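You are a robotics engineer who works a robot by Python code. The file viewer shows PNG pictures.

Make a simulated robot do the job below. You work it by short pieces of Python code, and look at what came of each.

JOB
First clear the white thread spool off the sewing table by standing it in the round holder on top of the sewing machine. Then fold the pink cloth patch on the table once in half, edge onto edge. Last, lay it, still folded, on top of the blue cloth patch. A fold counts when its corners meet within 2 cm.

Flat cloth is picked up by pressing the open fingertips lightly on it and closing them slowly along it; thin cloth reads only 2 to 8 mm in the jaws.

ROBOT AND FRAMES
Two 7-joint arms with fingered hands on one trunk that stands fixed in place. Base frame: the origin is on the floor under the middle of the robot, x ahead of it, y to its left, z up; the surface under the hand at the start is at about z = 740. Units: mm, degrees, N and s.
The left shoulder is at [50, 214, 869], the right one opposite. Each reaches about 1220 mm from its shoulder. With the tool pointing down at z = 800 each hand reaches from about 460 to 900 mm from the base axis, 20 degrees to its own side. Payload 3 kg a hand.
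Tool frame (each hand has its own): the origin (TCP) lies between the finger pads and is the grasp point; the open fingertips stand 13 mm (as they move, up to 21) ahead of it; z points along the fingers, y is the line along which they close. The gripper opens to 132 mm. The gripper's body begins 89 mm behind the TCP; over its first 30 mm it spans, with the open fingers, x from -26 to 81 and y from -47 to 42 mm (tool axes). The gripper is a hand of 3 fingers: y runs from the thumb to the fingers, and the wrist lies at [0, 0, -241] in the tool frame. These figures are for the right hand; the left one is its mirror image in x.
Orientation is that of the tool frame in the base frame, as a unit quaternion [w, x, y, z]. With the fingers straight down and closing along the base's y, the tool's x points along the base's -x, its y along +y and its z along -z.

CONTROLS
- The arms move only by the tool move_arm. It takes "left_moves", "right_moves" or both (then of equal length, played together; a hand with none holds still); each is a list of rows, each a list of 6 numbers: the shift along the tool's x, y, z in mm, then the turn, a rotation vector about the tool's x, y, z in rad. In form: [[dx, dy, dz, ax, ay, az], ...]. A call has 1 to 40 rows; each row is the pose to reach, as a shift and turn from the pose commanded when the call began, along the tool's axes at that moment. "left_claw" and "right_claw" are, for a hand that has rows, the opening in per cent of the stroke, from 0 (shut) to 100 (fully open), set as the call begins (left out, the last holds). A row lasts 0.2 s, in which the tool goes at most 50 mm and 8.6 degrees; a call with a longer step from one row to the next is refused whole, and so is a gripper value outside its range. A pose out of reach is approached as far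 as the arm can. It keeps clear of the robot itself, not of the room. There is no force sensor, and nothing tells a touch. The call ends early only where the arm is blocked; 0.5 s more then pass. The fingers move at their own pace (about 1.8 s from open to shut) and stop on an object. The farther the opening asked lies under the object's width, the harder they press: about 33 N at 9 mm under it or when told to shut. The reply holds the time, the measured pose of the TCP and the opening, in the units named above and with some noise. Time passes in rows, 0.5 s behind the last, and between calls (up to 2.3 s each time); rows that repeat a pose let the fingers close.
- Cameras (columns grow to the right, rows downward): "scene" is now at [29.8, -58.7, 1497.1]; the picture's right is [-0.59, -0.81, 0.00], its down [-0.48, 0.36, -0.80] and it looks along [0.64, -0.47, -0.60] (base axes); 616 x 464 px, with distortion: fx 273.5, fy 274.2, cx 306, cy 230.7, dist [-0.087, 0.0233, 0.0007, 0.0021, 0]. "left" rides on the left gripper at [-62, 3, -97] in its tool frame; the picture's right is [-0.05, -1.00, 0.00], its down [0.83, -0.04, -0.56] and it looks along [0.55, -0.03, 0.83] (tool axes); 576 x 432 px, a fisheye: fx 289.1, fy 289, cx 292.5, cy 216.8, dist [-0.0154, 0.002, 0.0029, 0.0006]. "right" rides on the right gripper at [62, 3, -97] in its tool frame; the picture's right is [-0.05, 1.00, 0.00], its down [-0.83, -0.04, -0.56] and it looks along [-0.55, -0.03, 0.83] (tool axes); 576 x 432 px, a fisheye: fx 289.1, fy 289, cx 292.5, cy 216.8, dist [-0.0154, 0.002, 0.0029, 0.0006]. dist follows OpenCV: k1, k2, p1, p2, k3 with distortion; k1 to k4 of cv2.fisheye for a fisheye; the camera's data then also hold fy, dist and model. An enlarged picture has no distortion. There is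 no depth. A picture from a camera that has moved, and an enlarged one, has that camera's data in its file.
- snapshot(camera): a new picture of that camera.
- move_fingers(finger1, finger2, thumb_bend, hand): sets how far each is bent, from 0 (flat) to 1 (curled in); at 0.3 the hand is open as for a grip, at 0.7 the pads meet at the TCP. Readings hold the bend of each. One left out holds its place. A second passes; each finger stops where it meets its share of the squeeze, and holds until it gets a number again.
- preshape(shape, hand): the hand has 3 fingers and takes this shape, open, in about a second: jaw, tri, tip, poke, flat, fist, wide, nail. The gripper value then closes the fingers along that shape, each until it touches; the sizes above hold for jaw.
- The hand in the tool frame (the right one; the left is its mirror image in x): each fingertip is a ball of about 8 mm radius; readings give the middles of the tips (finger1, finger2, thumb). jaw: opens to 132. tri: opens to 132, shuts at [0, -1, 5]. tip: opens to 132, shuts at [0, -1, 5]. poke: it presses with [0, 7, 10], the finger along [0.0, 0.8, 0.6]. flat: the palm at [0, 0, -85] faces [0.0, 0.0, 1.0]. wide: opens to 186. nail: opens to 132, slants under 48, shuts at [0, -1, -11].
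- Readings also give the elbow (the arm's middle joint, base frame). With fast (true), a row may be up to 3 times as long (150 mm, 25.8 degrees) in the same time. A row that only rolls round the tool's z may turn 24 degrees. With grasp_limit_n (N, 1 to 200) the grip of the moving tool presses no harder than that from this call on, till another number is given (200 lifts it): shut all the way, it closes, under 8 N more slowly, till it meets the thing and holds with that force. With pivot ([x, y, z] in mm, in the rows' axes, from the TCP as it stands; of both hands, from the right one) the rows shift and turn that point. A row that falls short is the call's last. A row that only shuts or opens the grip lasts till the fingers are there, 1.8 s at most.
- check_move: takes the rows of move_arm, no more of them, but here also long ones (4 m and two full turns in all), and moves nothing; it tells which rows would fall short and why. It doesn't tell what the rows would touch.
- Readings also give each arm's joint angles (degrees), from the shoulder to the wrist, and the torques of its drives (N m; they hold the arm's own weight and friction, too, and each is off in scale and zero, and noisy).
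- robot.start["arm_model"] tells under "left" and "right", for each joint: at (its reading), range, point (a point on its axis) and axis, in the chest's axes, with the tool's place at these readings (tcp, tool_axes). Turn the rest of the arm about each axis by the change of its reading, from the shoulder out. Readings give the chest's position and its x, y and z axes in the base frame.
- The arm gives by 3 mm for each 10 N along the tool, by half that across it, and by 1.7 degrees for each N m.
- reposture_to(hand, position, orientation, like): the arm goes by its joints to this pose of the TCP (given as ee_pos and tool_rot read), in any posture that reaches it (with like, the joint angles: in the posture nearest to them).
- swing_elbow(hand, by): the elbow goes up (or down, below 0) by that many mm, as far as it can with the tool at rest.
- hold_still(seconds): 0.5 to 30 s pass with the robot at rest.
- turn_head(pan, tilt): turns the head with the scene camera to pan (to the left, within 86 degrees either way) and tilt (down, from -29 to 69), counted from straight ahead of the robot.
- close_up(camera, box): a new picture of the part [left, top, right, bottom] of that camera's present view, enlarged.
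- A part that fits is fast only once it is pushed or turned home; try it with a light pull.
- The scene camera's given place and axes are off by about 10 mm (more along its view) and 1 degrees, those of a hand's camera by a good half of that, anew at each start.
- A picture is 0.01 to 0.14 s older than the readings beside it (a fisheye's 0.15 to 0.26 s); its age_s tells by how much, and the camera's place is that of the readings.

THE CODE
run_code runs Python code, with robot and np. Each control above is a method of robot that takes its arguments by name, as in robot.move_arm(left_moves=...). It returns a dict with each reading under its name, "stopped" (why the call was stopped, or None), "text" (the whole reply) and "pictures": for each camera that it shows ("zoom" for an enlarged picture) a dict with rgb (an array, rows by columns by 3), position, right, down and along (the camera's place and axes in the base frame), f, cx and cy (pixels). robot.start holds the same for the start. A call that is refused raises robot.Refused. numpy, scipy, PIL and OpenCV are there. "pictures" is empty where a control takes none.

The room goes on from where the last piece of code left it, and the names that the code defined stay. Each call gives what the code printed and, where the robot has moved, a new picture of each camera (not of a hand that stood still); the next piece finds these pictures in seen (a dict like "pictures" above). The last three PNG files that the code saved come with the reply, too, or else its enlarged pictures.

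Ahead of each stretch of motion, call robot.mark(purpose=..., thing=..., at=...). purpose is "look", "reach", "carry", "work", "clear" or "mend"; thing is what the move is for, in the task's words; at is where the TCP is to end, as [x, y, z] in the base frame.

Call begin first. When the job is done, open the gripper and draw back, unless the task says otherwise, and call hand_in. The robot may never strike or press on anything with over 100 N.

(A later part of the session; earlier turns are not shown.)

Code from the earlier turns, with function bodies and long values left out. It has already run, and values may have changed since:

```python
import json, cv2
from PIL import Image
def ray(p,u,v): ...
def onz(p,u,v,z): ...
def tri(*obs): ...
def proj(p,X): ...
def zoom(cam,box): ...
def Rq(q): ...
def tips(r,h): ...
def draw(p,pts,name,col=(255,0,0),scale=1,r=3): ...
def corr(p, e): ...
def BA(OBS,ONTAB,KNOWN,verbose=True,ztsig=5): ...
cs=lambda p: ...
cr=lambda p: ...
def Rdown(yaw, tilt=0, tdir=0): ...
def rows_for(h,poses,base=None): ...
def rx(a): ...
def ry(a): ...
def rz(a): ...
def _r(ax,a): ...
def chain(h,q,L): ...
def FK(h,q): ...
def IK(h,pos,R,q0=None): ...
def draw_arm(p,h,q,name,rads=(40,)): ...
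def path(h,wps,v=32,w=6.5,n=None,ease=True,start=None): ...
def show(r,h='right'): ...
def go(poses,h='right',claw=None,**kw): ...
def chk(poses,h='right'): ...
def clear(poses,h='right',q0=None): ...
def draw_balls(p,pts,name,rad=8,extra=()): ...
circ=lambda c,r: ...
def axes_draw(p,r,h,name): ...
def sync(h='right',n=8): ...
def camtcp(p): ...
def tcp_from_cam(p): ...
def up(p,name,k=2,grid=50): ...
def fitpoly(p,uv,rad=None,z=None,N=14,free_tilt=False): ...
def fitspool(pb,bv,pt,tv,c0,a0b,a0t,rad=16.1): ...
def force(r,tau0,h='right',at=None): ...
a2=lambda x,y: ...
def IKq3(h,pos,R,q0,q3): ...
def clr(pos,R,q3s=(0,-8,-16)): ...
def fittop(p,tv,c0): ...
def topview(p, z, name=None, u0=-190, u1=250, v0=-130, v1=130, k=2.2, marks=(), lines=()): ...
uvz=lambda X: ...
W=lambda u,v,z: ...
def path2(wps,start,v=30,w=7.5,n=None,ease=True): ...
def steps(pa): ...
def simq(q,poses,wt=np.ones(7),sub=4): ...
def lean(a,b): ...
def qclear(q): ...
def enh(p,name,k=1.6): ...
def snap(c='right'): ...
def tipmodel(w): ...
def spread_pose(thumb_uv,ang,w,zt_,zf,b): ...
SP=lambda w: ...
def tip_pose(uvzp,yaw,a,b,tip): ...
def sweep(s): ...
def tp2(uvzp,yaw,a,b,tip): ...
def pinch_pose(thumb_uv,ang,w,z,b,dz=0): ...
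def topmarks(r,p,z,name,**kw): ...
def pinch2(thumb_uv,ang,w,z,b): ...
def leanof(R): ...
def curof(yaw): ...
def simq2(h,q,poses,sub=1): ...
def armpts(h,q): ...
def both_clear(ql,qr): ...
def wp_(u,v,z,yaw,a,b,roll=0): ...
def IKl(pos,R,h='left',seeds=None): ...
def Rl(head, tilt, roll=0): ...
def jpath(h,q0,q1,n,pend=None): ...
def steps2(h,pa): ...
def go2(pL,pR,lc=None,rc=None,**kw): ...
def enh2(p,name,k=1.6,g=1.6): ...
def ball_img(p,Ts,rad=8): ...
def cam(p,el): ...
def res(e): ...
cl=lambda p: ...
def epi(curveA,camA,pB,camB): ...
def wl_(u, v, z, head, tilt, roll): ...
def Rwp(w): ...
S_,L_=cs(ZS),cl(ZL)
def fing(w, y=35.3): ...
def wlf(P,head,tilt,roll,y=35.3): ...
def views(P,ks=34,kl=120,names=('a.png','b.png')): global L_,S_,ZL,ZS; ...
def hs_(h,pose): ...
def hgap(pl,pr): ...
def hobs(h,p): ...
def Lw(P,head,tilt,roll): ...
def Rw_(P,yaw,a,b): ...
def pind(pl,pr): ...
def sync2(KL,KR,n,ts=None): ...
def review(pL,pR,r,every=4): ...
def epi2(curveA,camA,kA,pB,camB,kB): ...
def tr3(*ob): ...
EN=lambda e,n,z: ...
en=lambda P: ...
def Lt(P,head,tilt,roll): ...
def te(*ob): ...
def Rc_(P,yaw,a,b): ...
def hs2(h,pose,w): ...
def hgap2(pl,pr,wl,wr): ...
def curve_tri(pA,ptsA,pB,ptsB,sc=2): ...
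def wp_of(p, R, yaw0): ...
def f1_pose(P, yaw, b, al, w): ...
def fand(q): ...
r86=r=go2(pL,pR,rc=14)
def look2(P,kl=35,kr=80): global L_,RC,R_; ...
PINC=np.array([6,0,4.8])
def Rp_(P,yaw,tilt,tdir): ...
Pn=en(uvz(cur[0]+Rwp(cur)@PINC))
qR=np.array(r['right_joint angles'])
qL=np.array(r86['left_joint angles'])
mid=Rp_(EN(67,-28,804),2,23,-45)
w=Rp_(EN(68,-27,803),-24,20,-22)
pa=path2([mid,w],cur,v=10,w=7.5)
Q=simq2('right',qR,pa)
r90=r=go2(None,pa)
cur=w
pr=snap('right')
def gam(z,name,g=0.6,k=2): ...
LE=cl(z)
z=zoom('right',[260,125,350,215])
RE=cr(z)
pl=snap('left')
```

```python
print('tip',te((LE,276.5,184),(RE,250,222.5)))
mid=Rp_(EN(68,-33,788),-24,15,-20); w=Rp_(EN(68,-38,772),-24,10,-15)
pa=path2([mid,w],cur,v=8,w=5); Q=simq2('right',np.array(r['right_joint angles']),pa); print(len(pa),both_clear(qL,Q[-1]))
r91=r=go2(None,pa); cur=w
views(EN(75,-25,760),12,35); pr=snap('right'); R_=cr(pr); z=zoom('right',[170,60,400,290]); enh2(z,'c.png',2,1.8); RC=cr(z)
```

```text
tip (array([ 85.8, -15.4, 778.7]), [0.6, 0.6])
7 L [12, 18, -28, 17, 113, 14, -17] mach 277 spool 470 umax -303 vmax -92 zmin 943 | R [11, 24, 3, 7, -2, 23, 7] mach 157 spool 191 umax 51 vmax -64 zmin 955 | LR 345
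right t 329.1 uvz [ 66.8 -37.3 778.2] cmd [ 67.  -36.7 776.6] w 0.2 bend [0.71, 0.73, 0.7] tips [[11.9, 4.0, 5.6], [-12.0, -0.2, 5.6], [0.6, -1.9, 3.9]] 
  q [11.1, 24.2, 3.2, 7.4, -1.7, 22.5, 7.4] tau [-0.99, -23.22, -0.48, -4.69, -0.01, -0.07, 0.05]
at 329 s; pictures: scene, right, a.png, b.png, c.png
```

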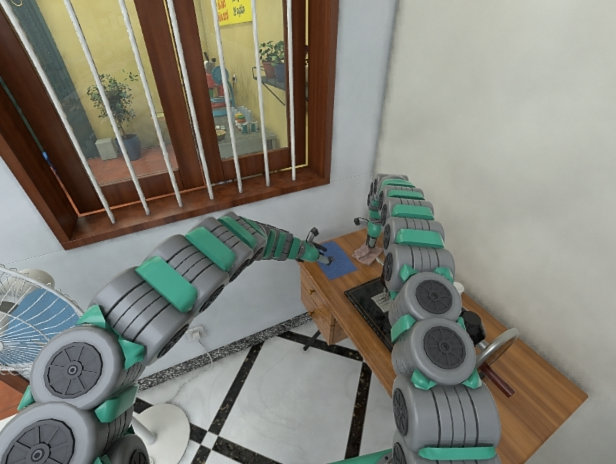

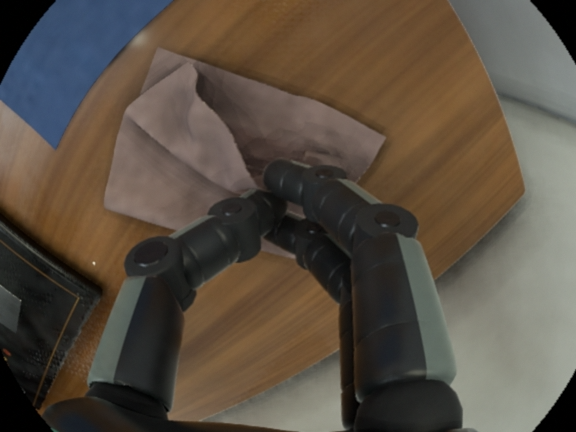

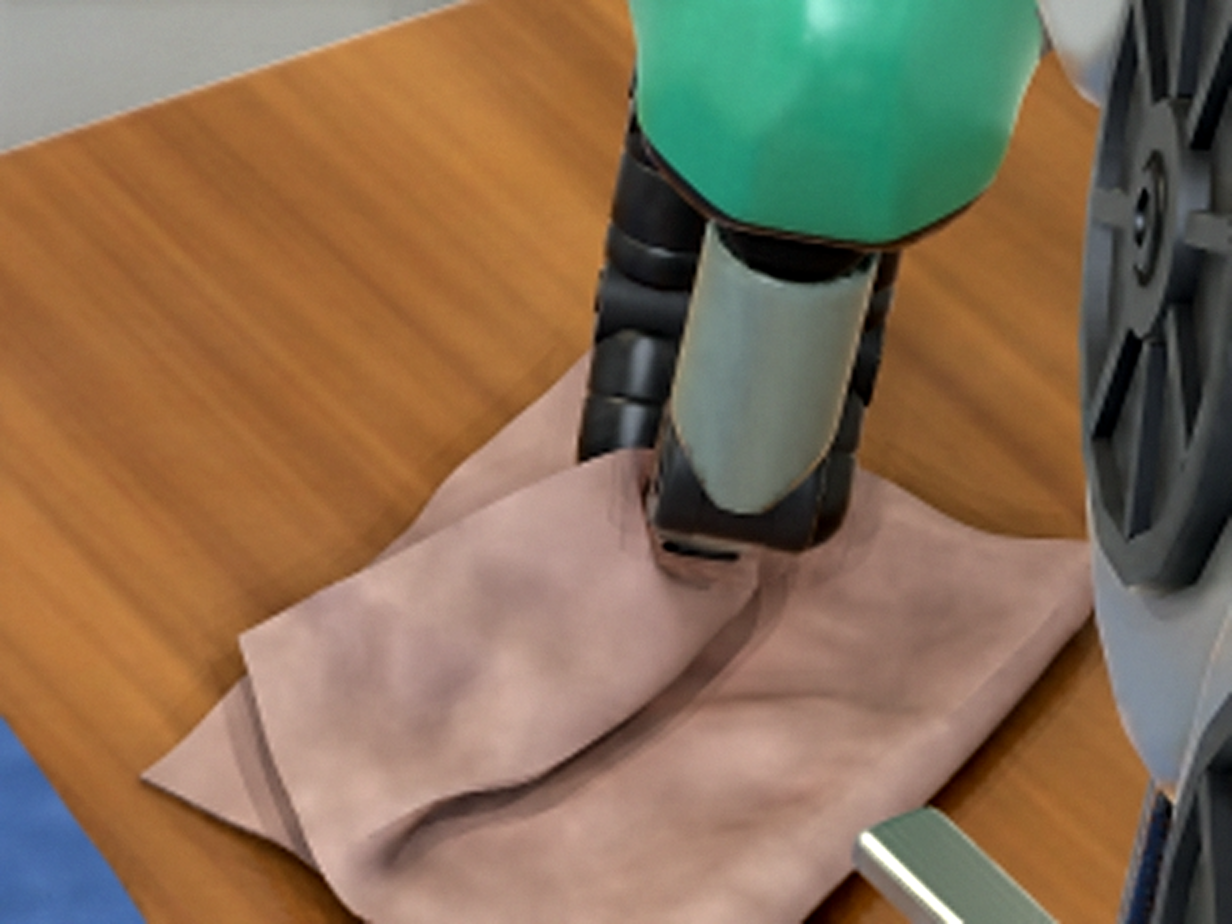

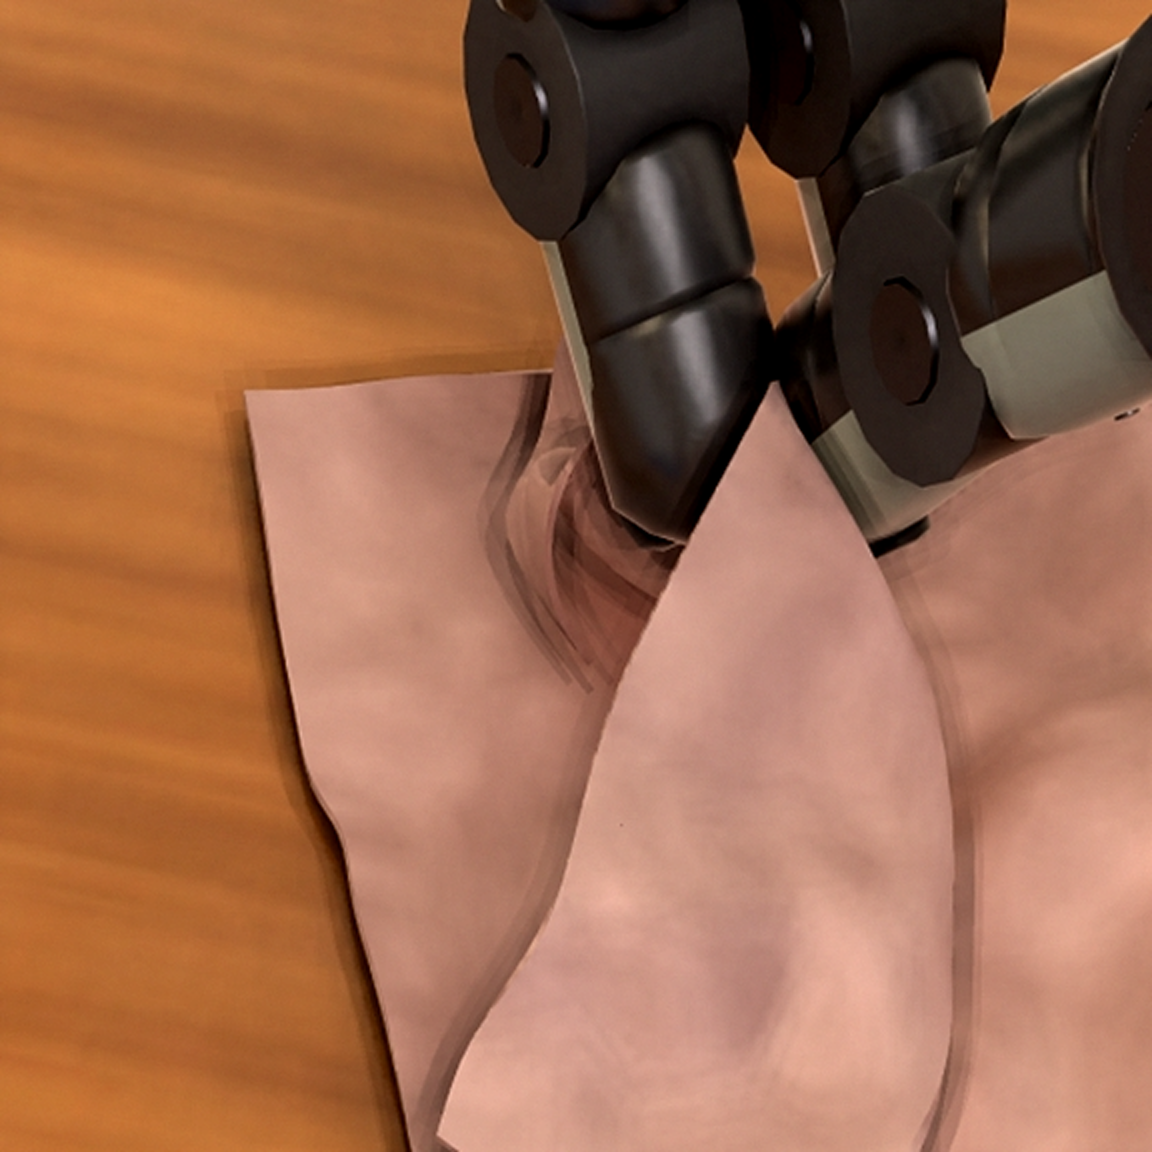

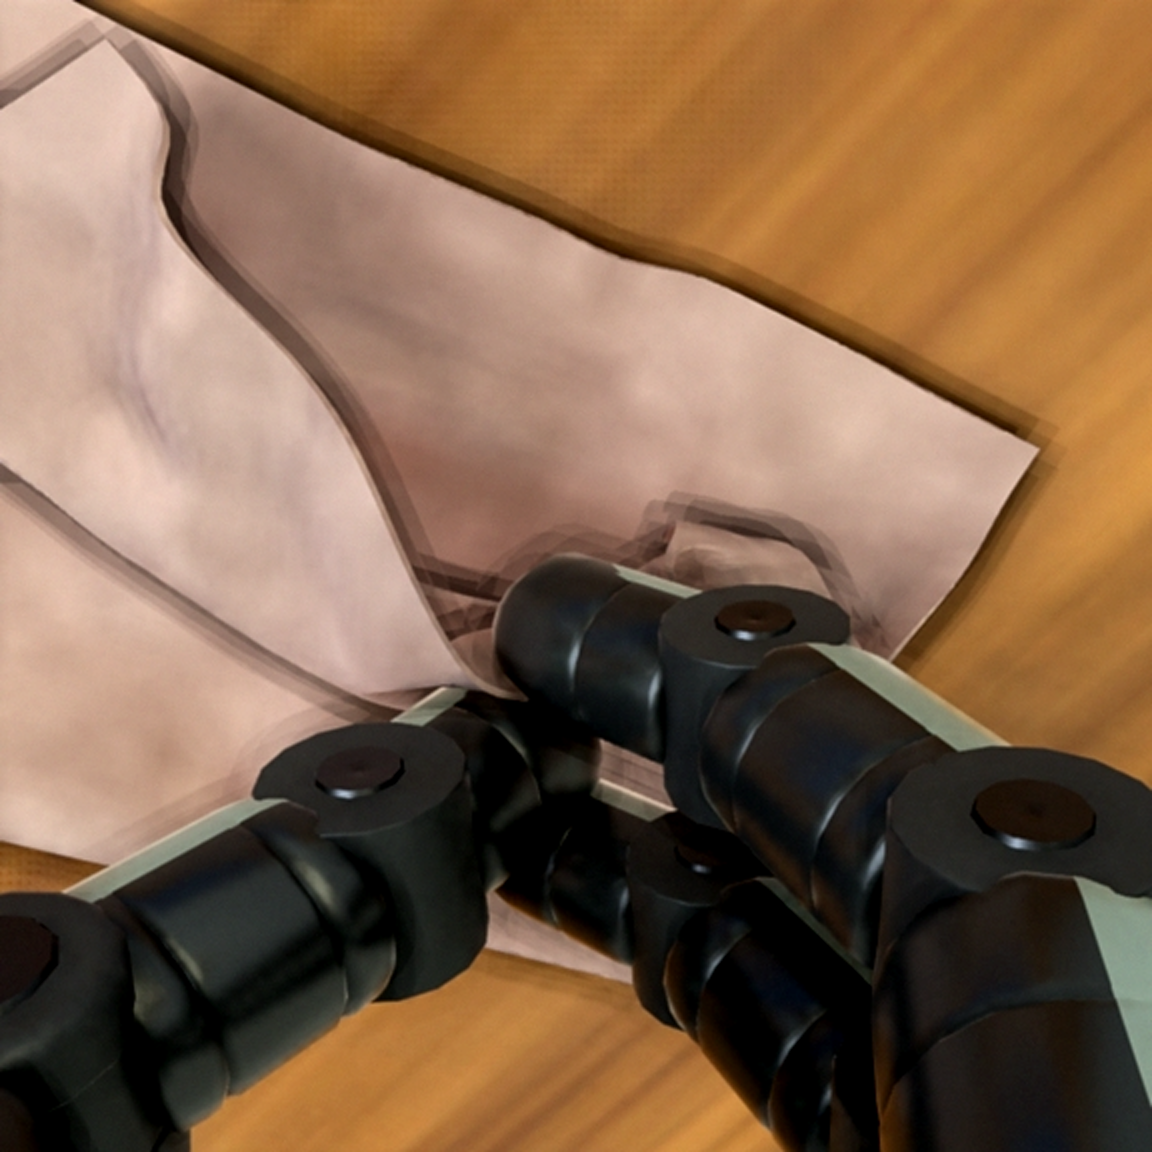

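```python
w=Rp_(EN(56,-60,770),-24,9,-15)
pa=path2([w],cur,v=7,w=5)
r92=r=go2(None,pa); cur=w
views(EN(75,-35,760),12,35); pr=snap('right'); R_=cr(pr); z=zoom('right',[190,50,420,280]); enh2(z,'c.png',2,1.8); RC=cr(z)
```

```text
right t 330.7 uvz [ 65.7 -60.2 775.5] cmd [ 65.6 -61.7 774.6] w 0.2 bend [0.71, 0.73, 0.7] tips [[11.9, 4.0, 5.6], [-12.0, -0.2, 5.6], [0.6, -1.9, 3.9]] 
  q [11.6, 23.2, 3.5, 9.0, -2.3, 21.7, 6.6] tau [-0.07, -21.75, -0.47, -3.46, -0.07, -0.32, 0.03]
at 331 s; pictures: scene, right, a.png, b.png, c.png
```

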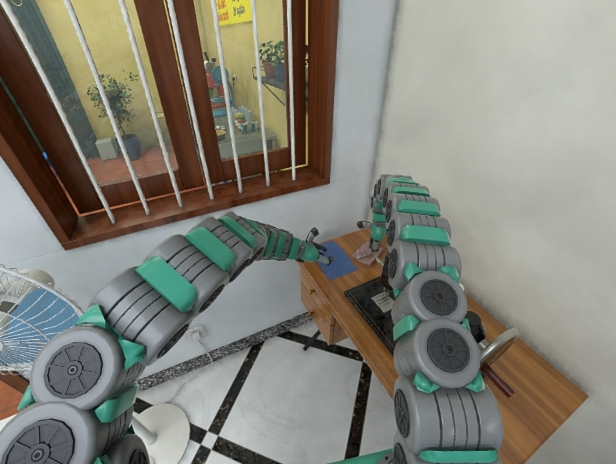

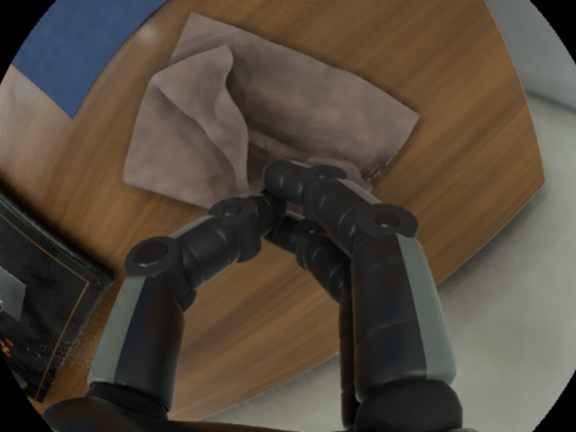

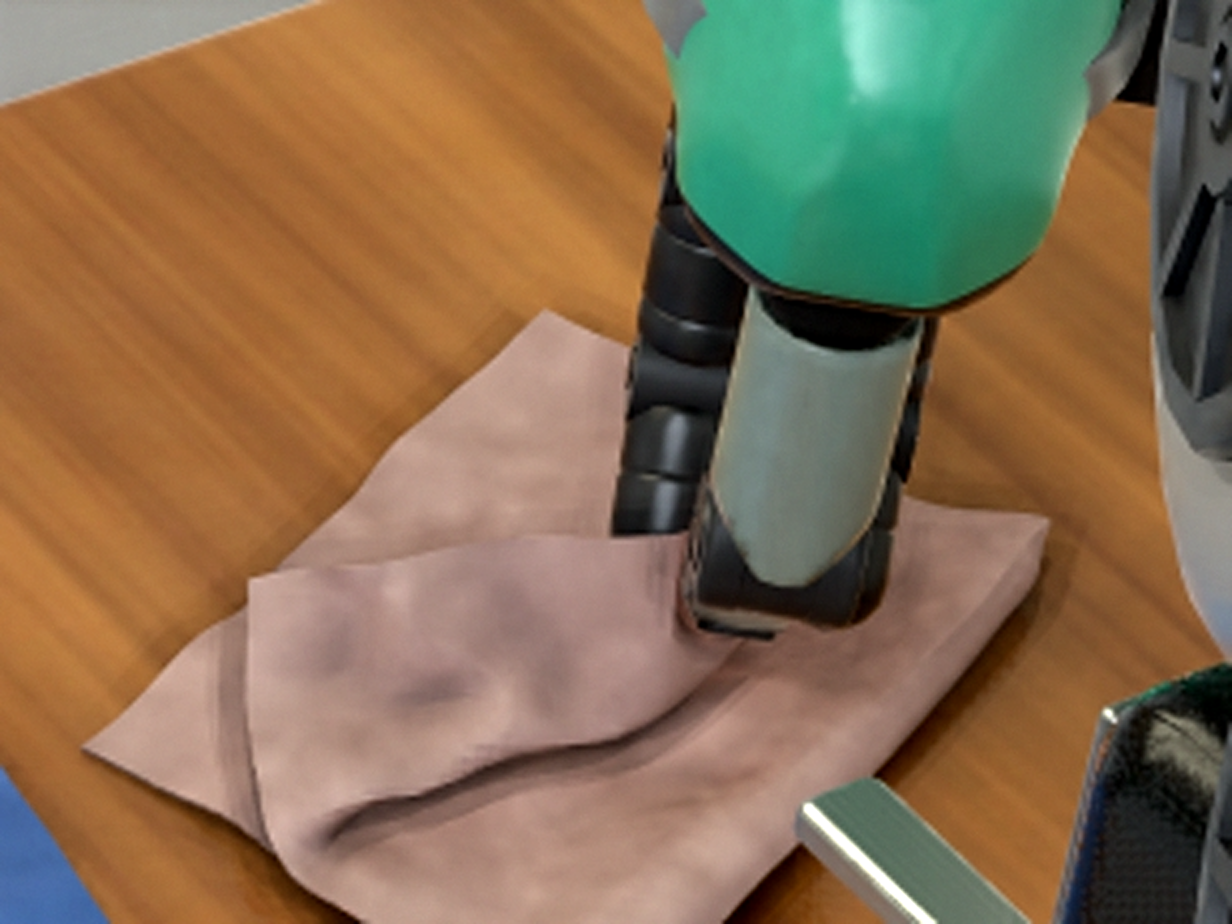

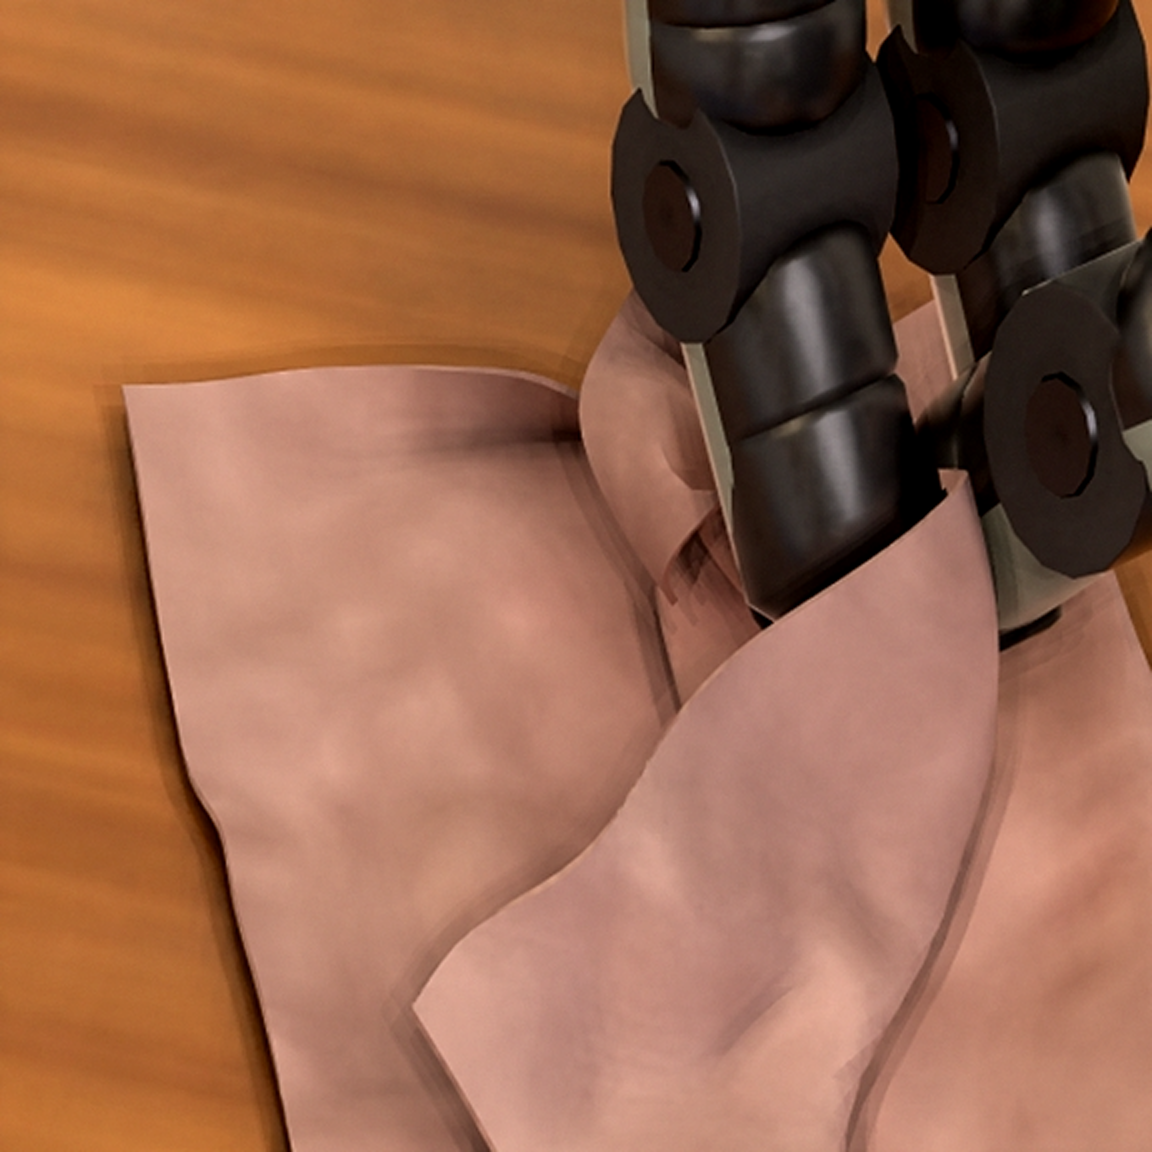

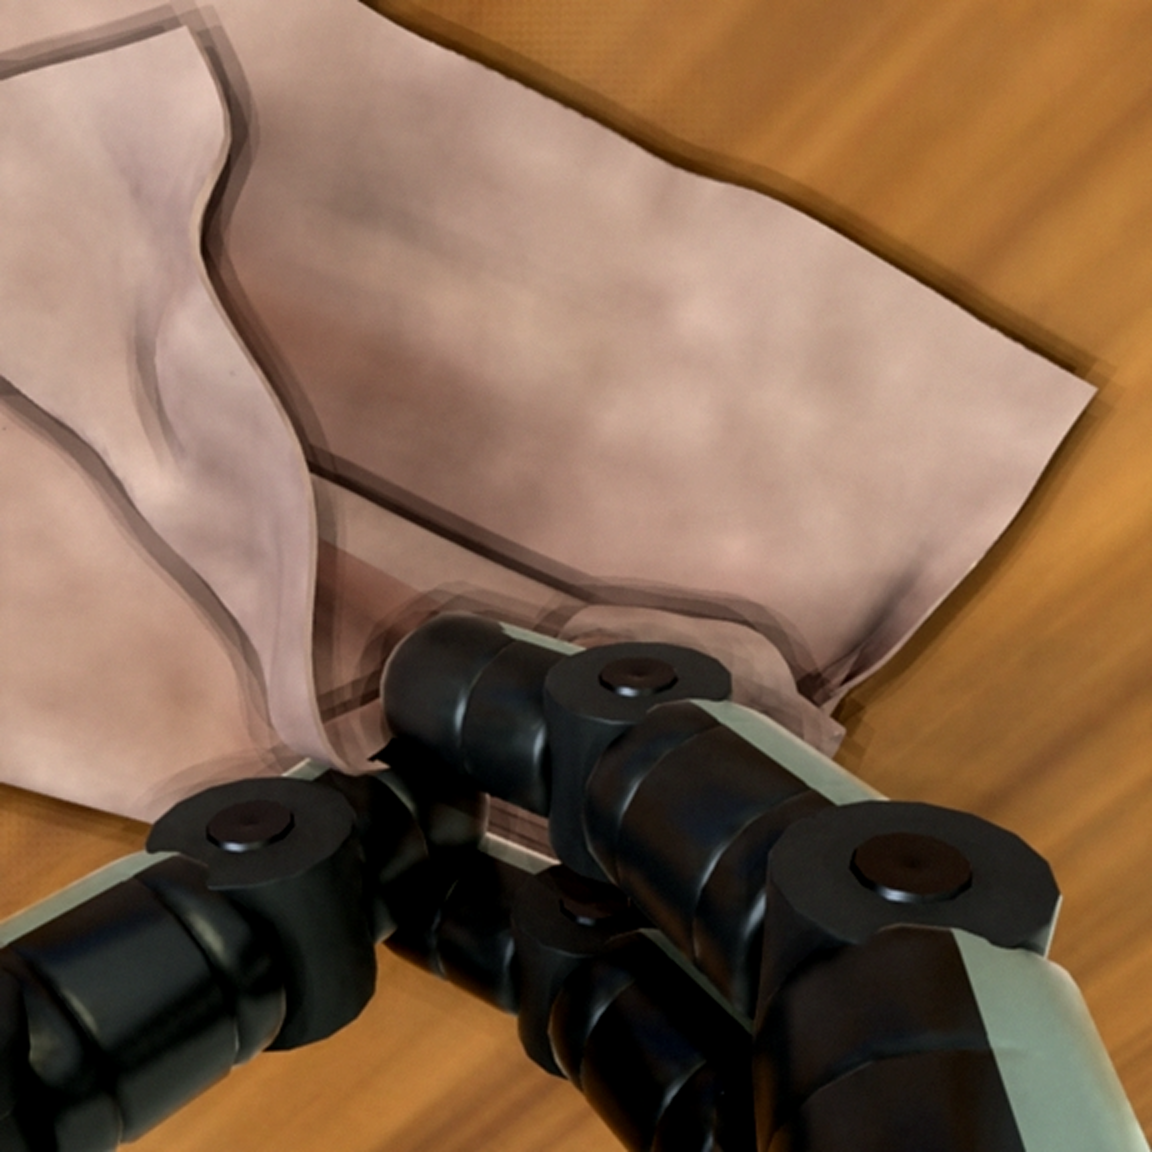

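```python
c=proj(cl(snap('left')),W(*EN(90,-42,755)))[0]; print(c)
z=zoom('left',[int(c[0]-22),int(c[1]-22),int(c[0]+22),int(c[1]+22)]); gam(z,'b.png',0.7); LE=cl(z)
z=zoom('right',[290,140,390,230]); enh2(z,'c.png',2,2.2); RE=cr(z)
print(force(r,np.array(r91['right_joint torques']))[0].round(1))
```

```text
[295.3  25.8]
[-0.4  0.5  1. ]
at 331 s; pictures: b.png, c.png
```

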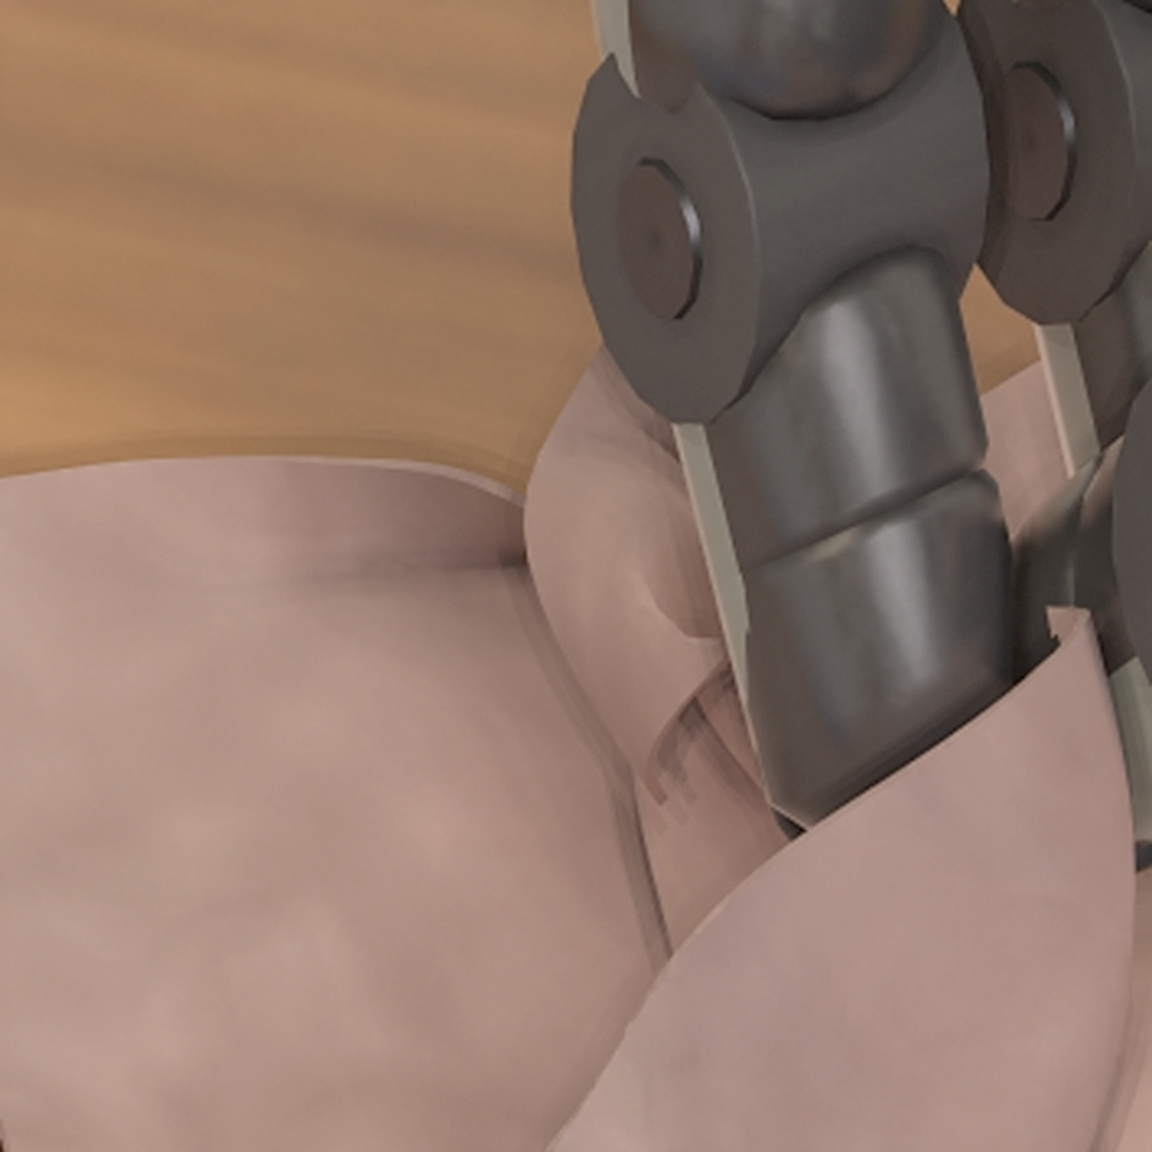

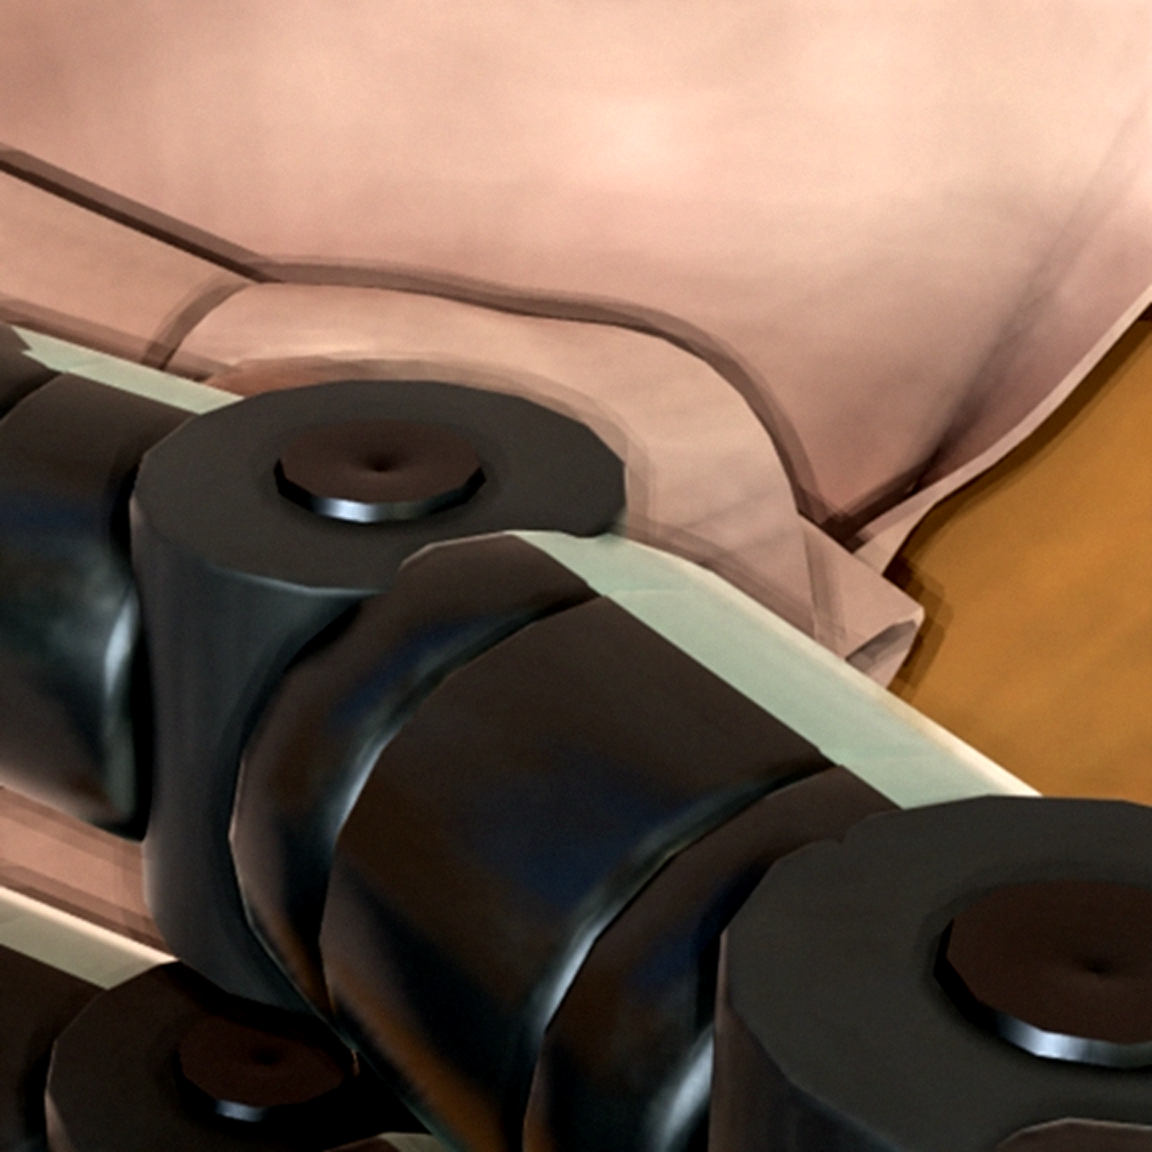

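```python
w1=Rp_(EN(53,-62,771),-24,9,-15); w2=Rp_(EN(54,-61,785),-24,9,-15); w3=Rp_(EN(75,-52,808),-24,9,-15)
pa=path2([w1],cur,n=3)+path2([w2,w3],w1,v=10)
r93=r=go2(None,pa,rc=16); cur=w3
views(EN(75,-40,760),12,35); pr=snap('right'); R_=cr(pr); c=proj(R_,W(*EN(75,-45,750)))[0]; z=zoom('right',[int(c[0]-100),int(c[1]-100),int(c[0]+100),int(c[1]+100)]); enh2(z,'c.png',2,1.8); RC=cr(z)
```

```text
right t 333.7 uvz [ 78.3 -43.9 813.7] cmd [ 79.3 -46.3 812.6] w 21.2 bend [0.63, 0.63, 0.64] tips [[12.2, 19.1, 5.6], [-12.4, 19.3, 4.7], [0.2, -20.1, 4.2]] 
  q [11.7, 24.0, 3.4, 6.0, -1.8, 25.1, 6.1] tau [-0.24, -23.89, -0.49, -4.04, 0.03, -0.27, -0.02]
at 334 s; pictures: scene, right, a.png, b.png, c.png
```

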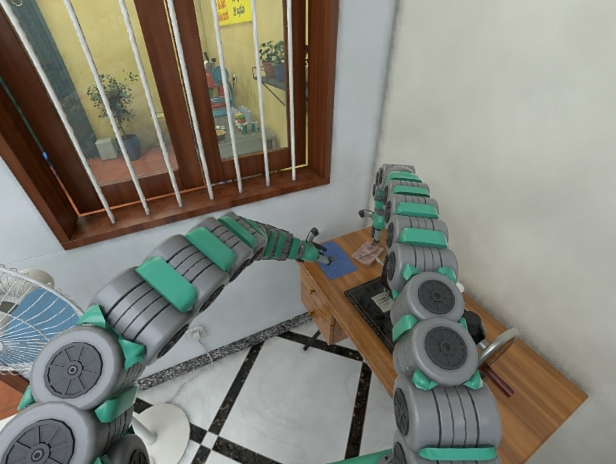

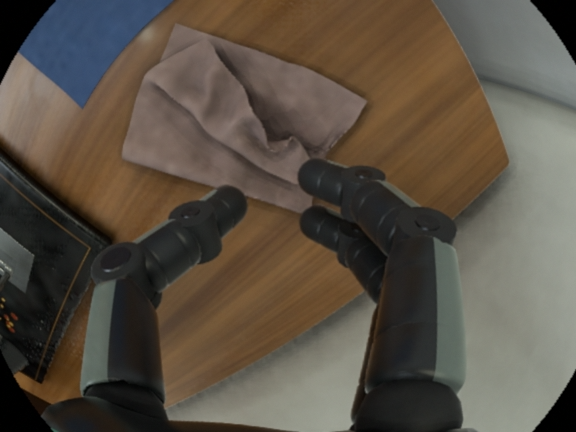

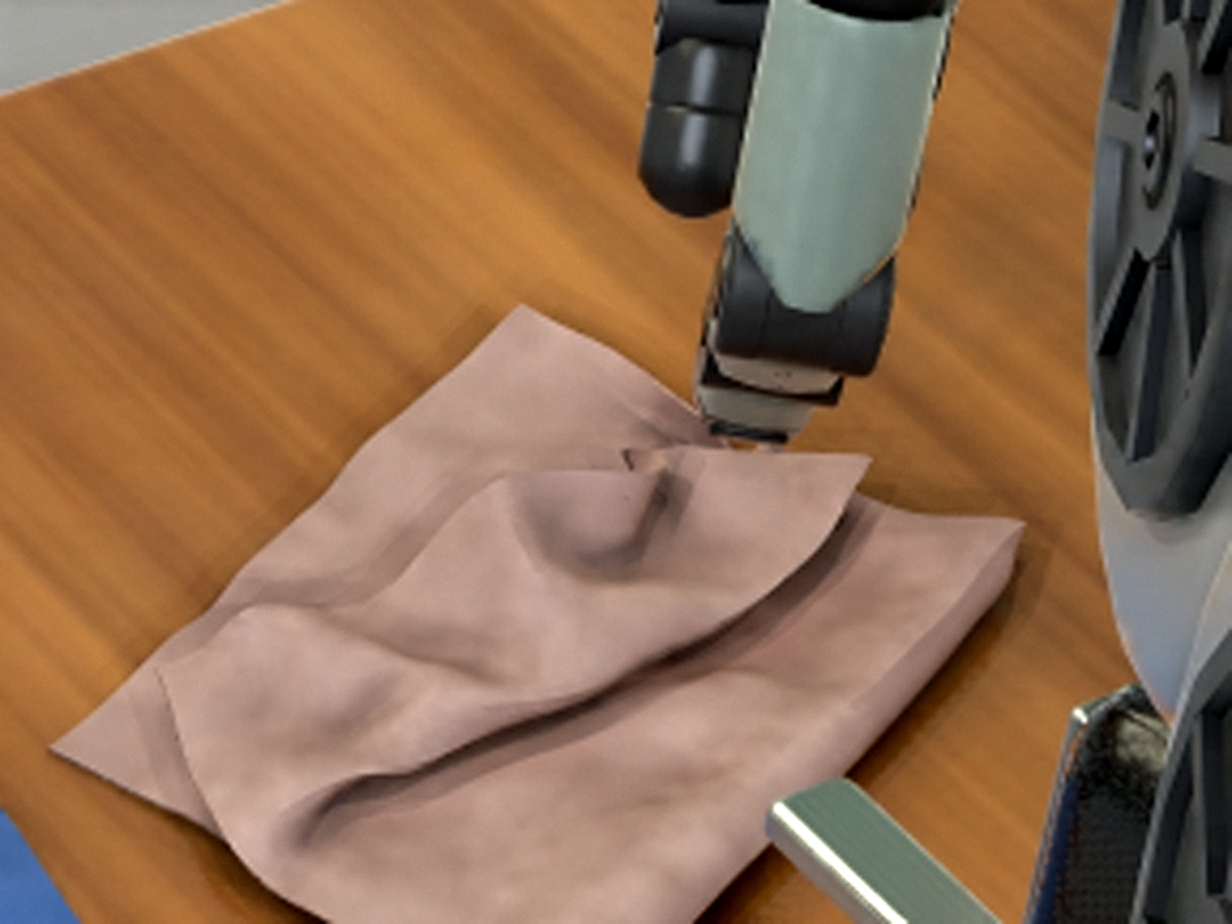

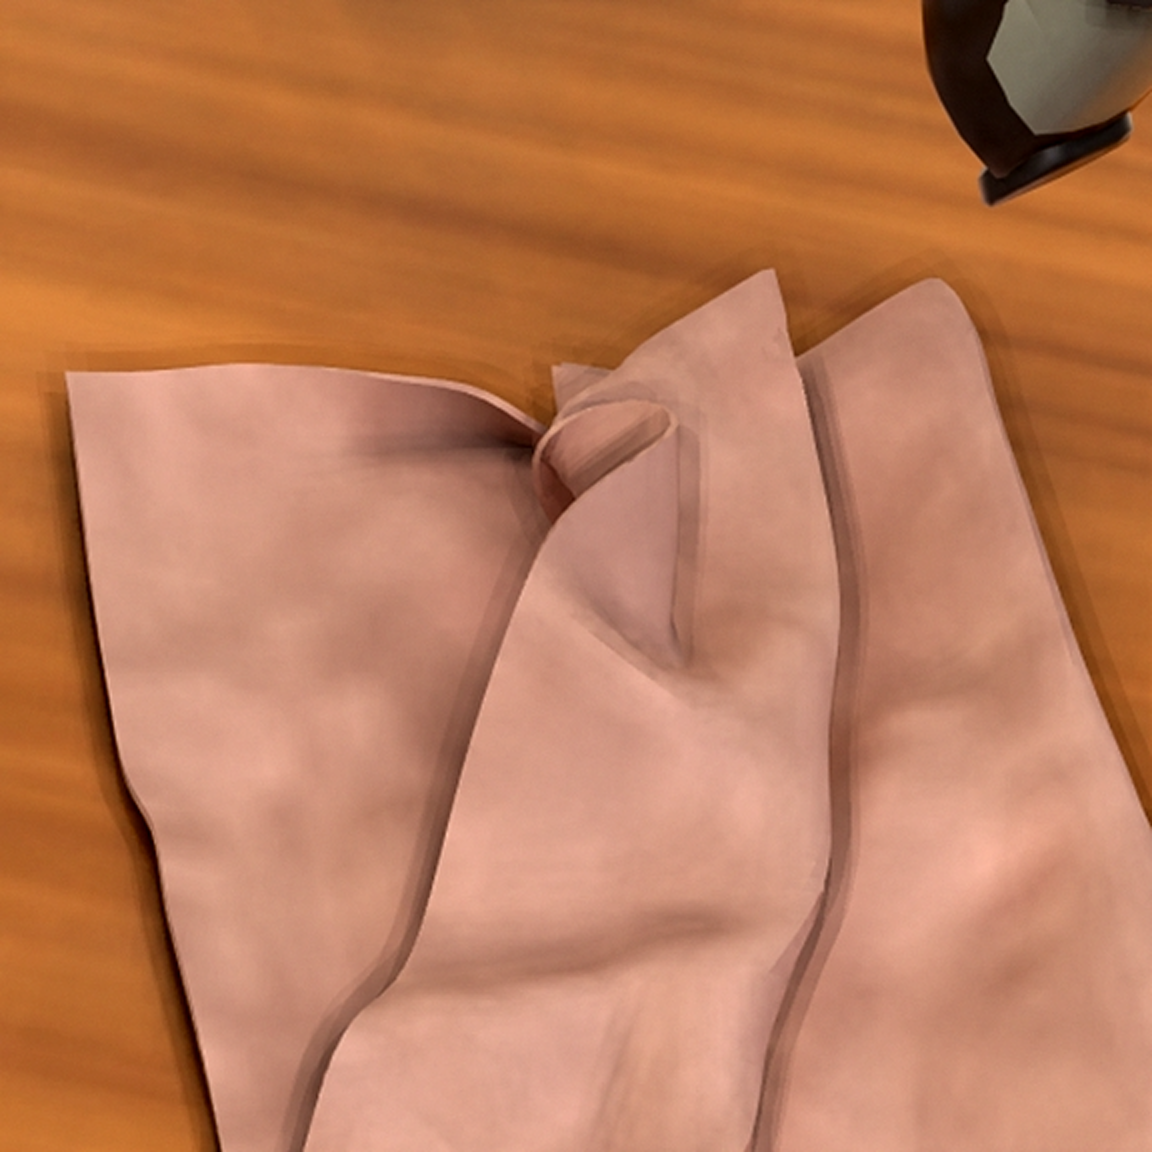

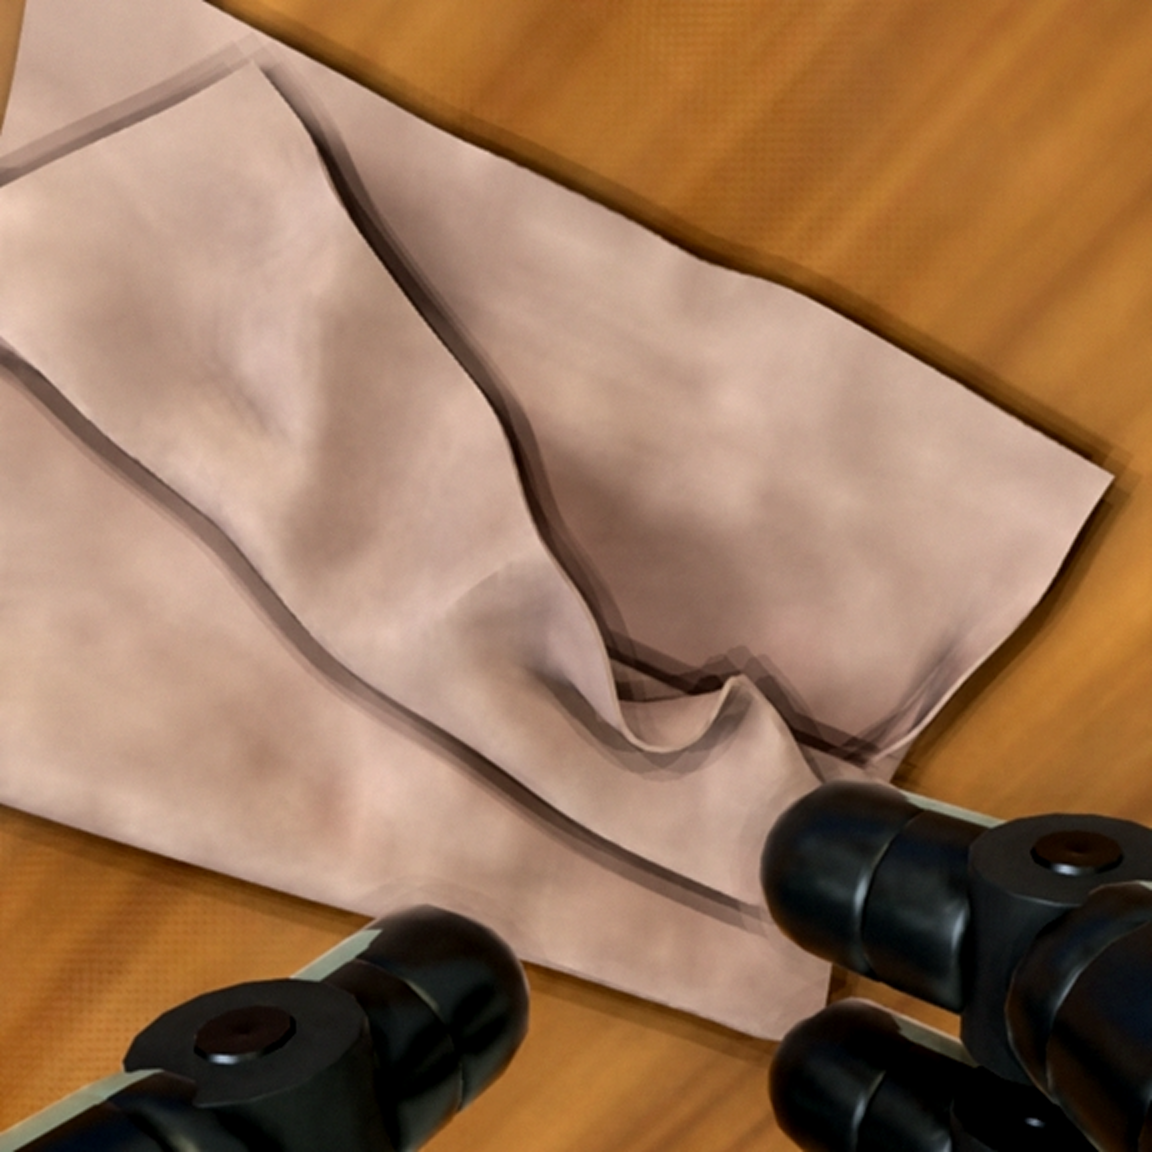

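```python
c=proj(cl(snap('left')),W(*EN(92,-45,757)))[0]
z=zoom('left',[int(c[0]-18),int(c[1]-18),int(c[0]+18),int(c[1]+18)]); gam(z,'b.png',0.8); LE=cl(z)
z=zoom('right',[245,115,335,205]); enh2(z,'c.png',2,2.0); RE=cr(z)
print('apex',te((RC,368,340),(L_,268,228)),'loop back',te((RC,330,374),(L_,336,210)))
print('rear fold end',te((L_,385,135),(S_,435,228)))
print('p3',te((RC,127,31),(S_,78,334)),'p1',te((RC,557,238),(S_,261,152)),'p4',en(uvz(onz(S_,24,375,741))))
```

```text
apex (array([ 86.3, -38.8, 760.4]), [0.5, 0.5]) loop back (array([ 79.4, -48.4, 766.5]), [1.1, 1.1])
rear fold end (array([102.7, -65.3, 762.6]), [0.9, 0.9])
p3 (array([ 19.6,  -0.1, 740.6]), [1.3, 1.3]) p1 (array([125. ,  -0.5, 742.7]), [1.5, 1.5]) p4 [ -6.    3.7 741. ]
at 334 s; pictures: b.png, c.png
```

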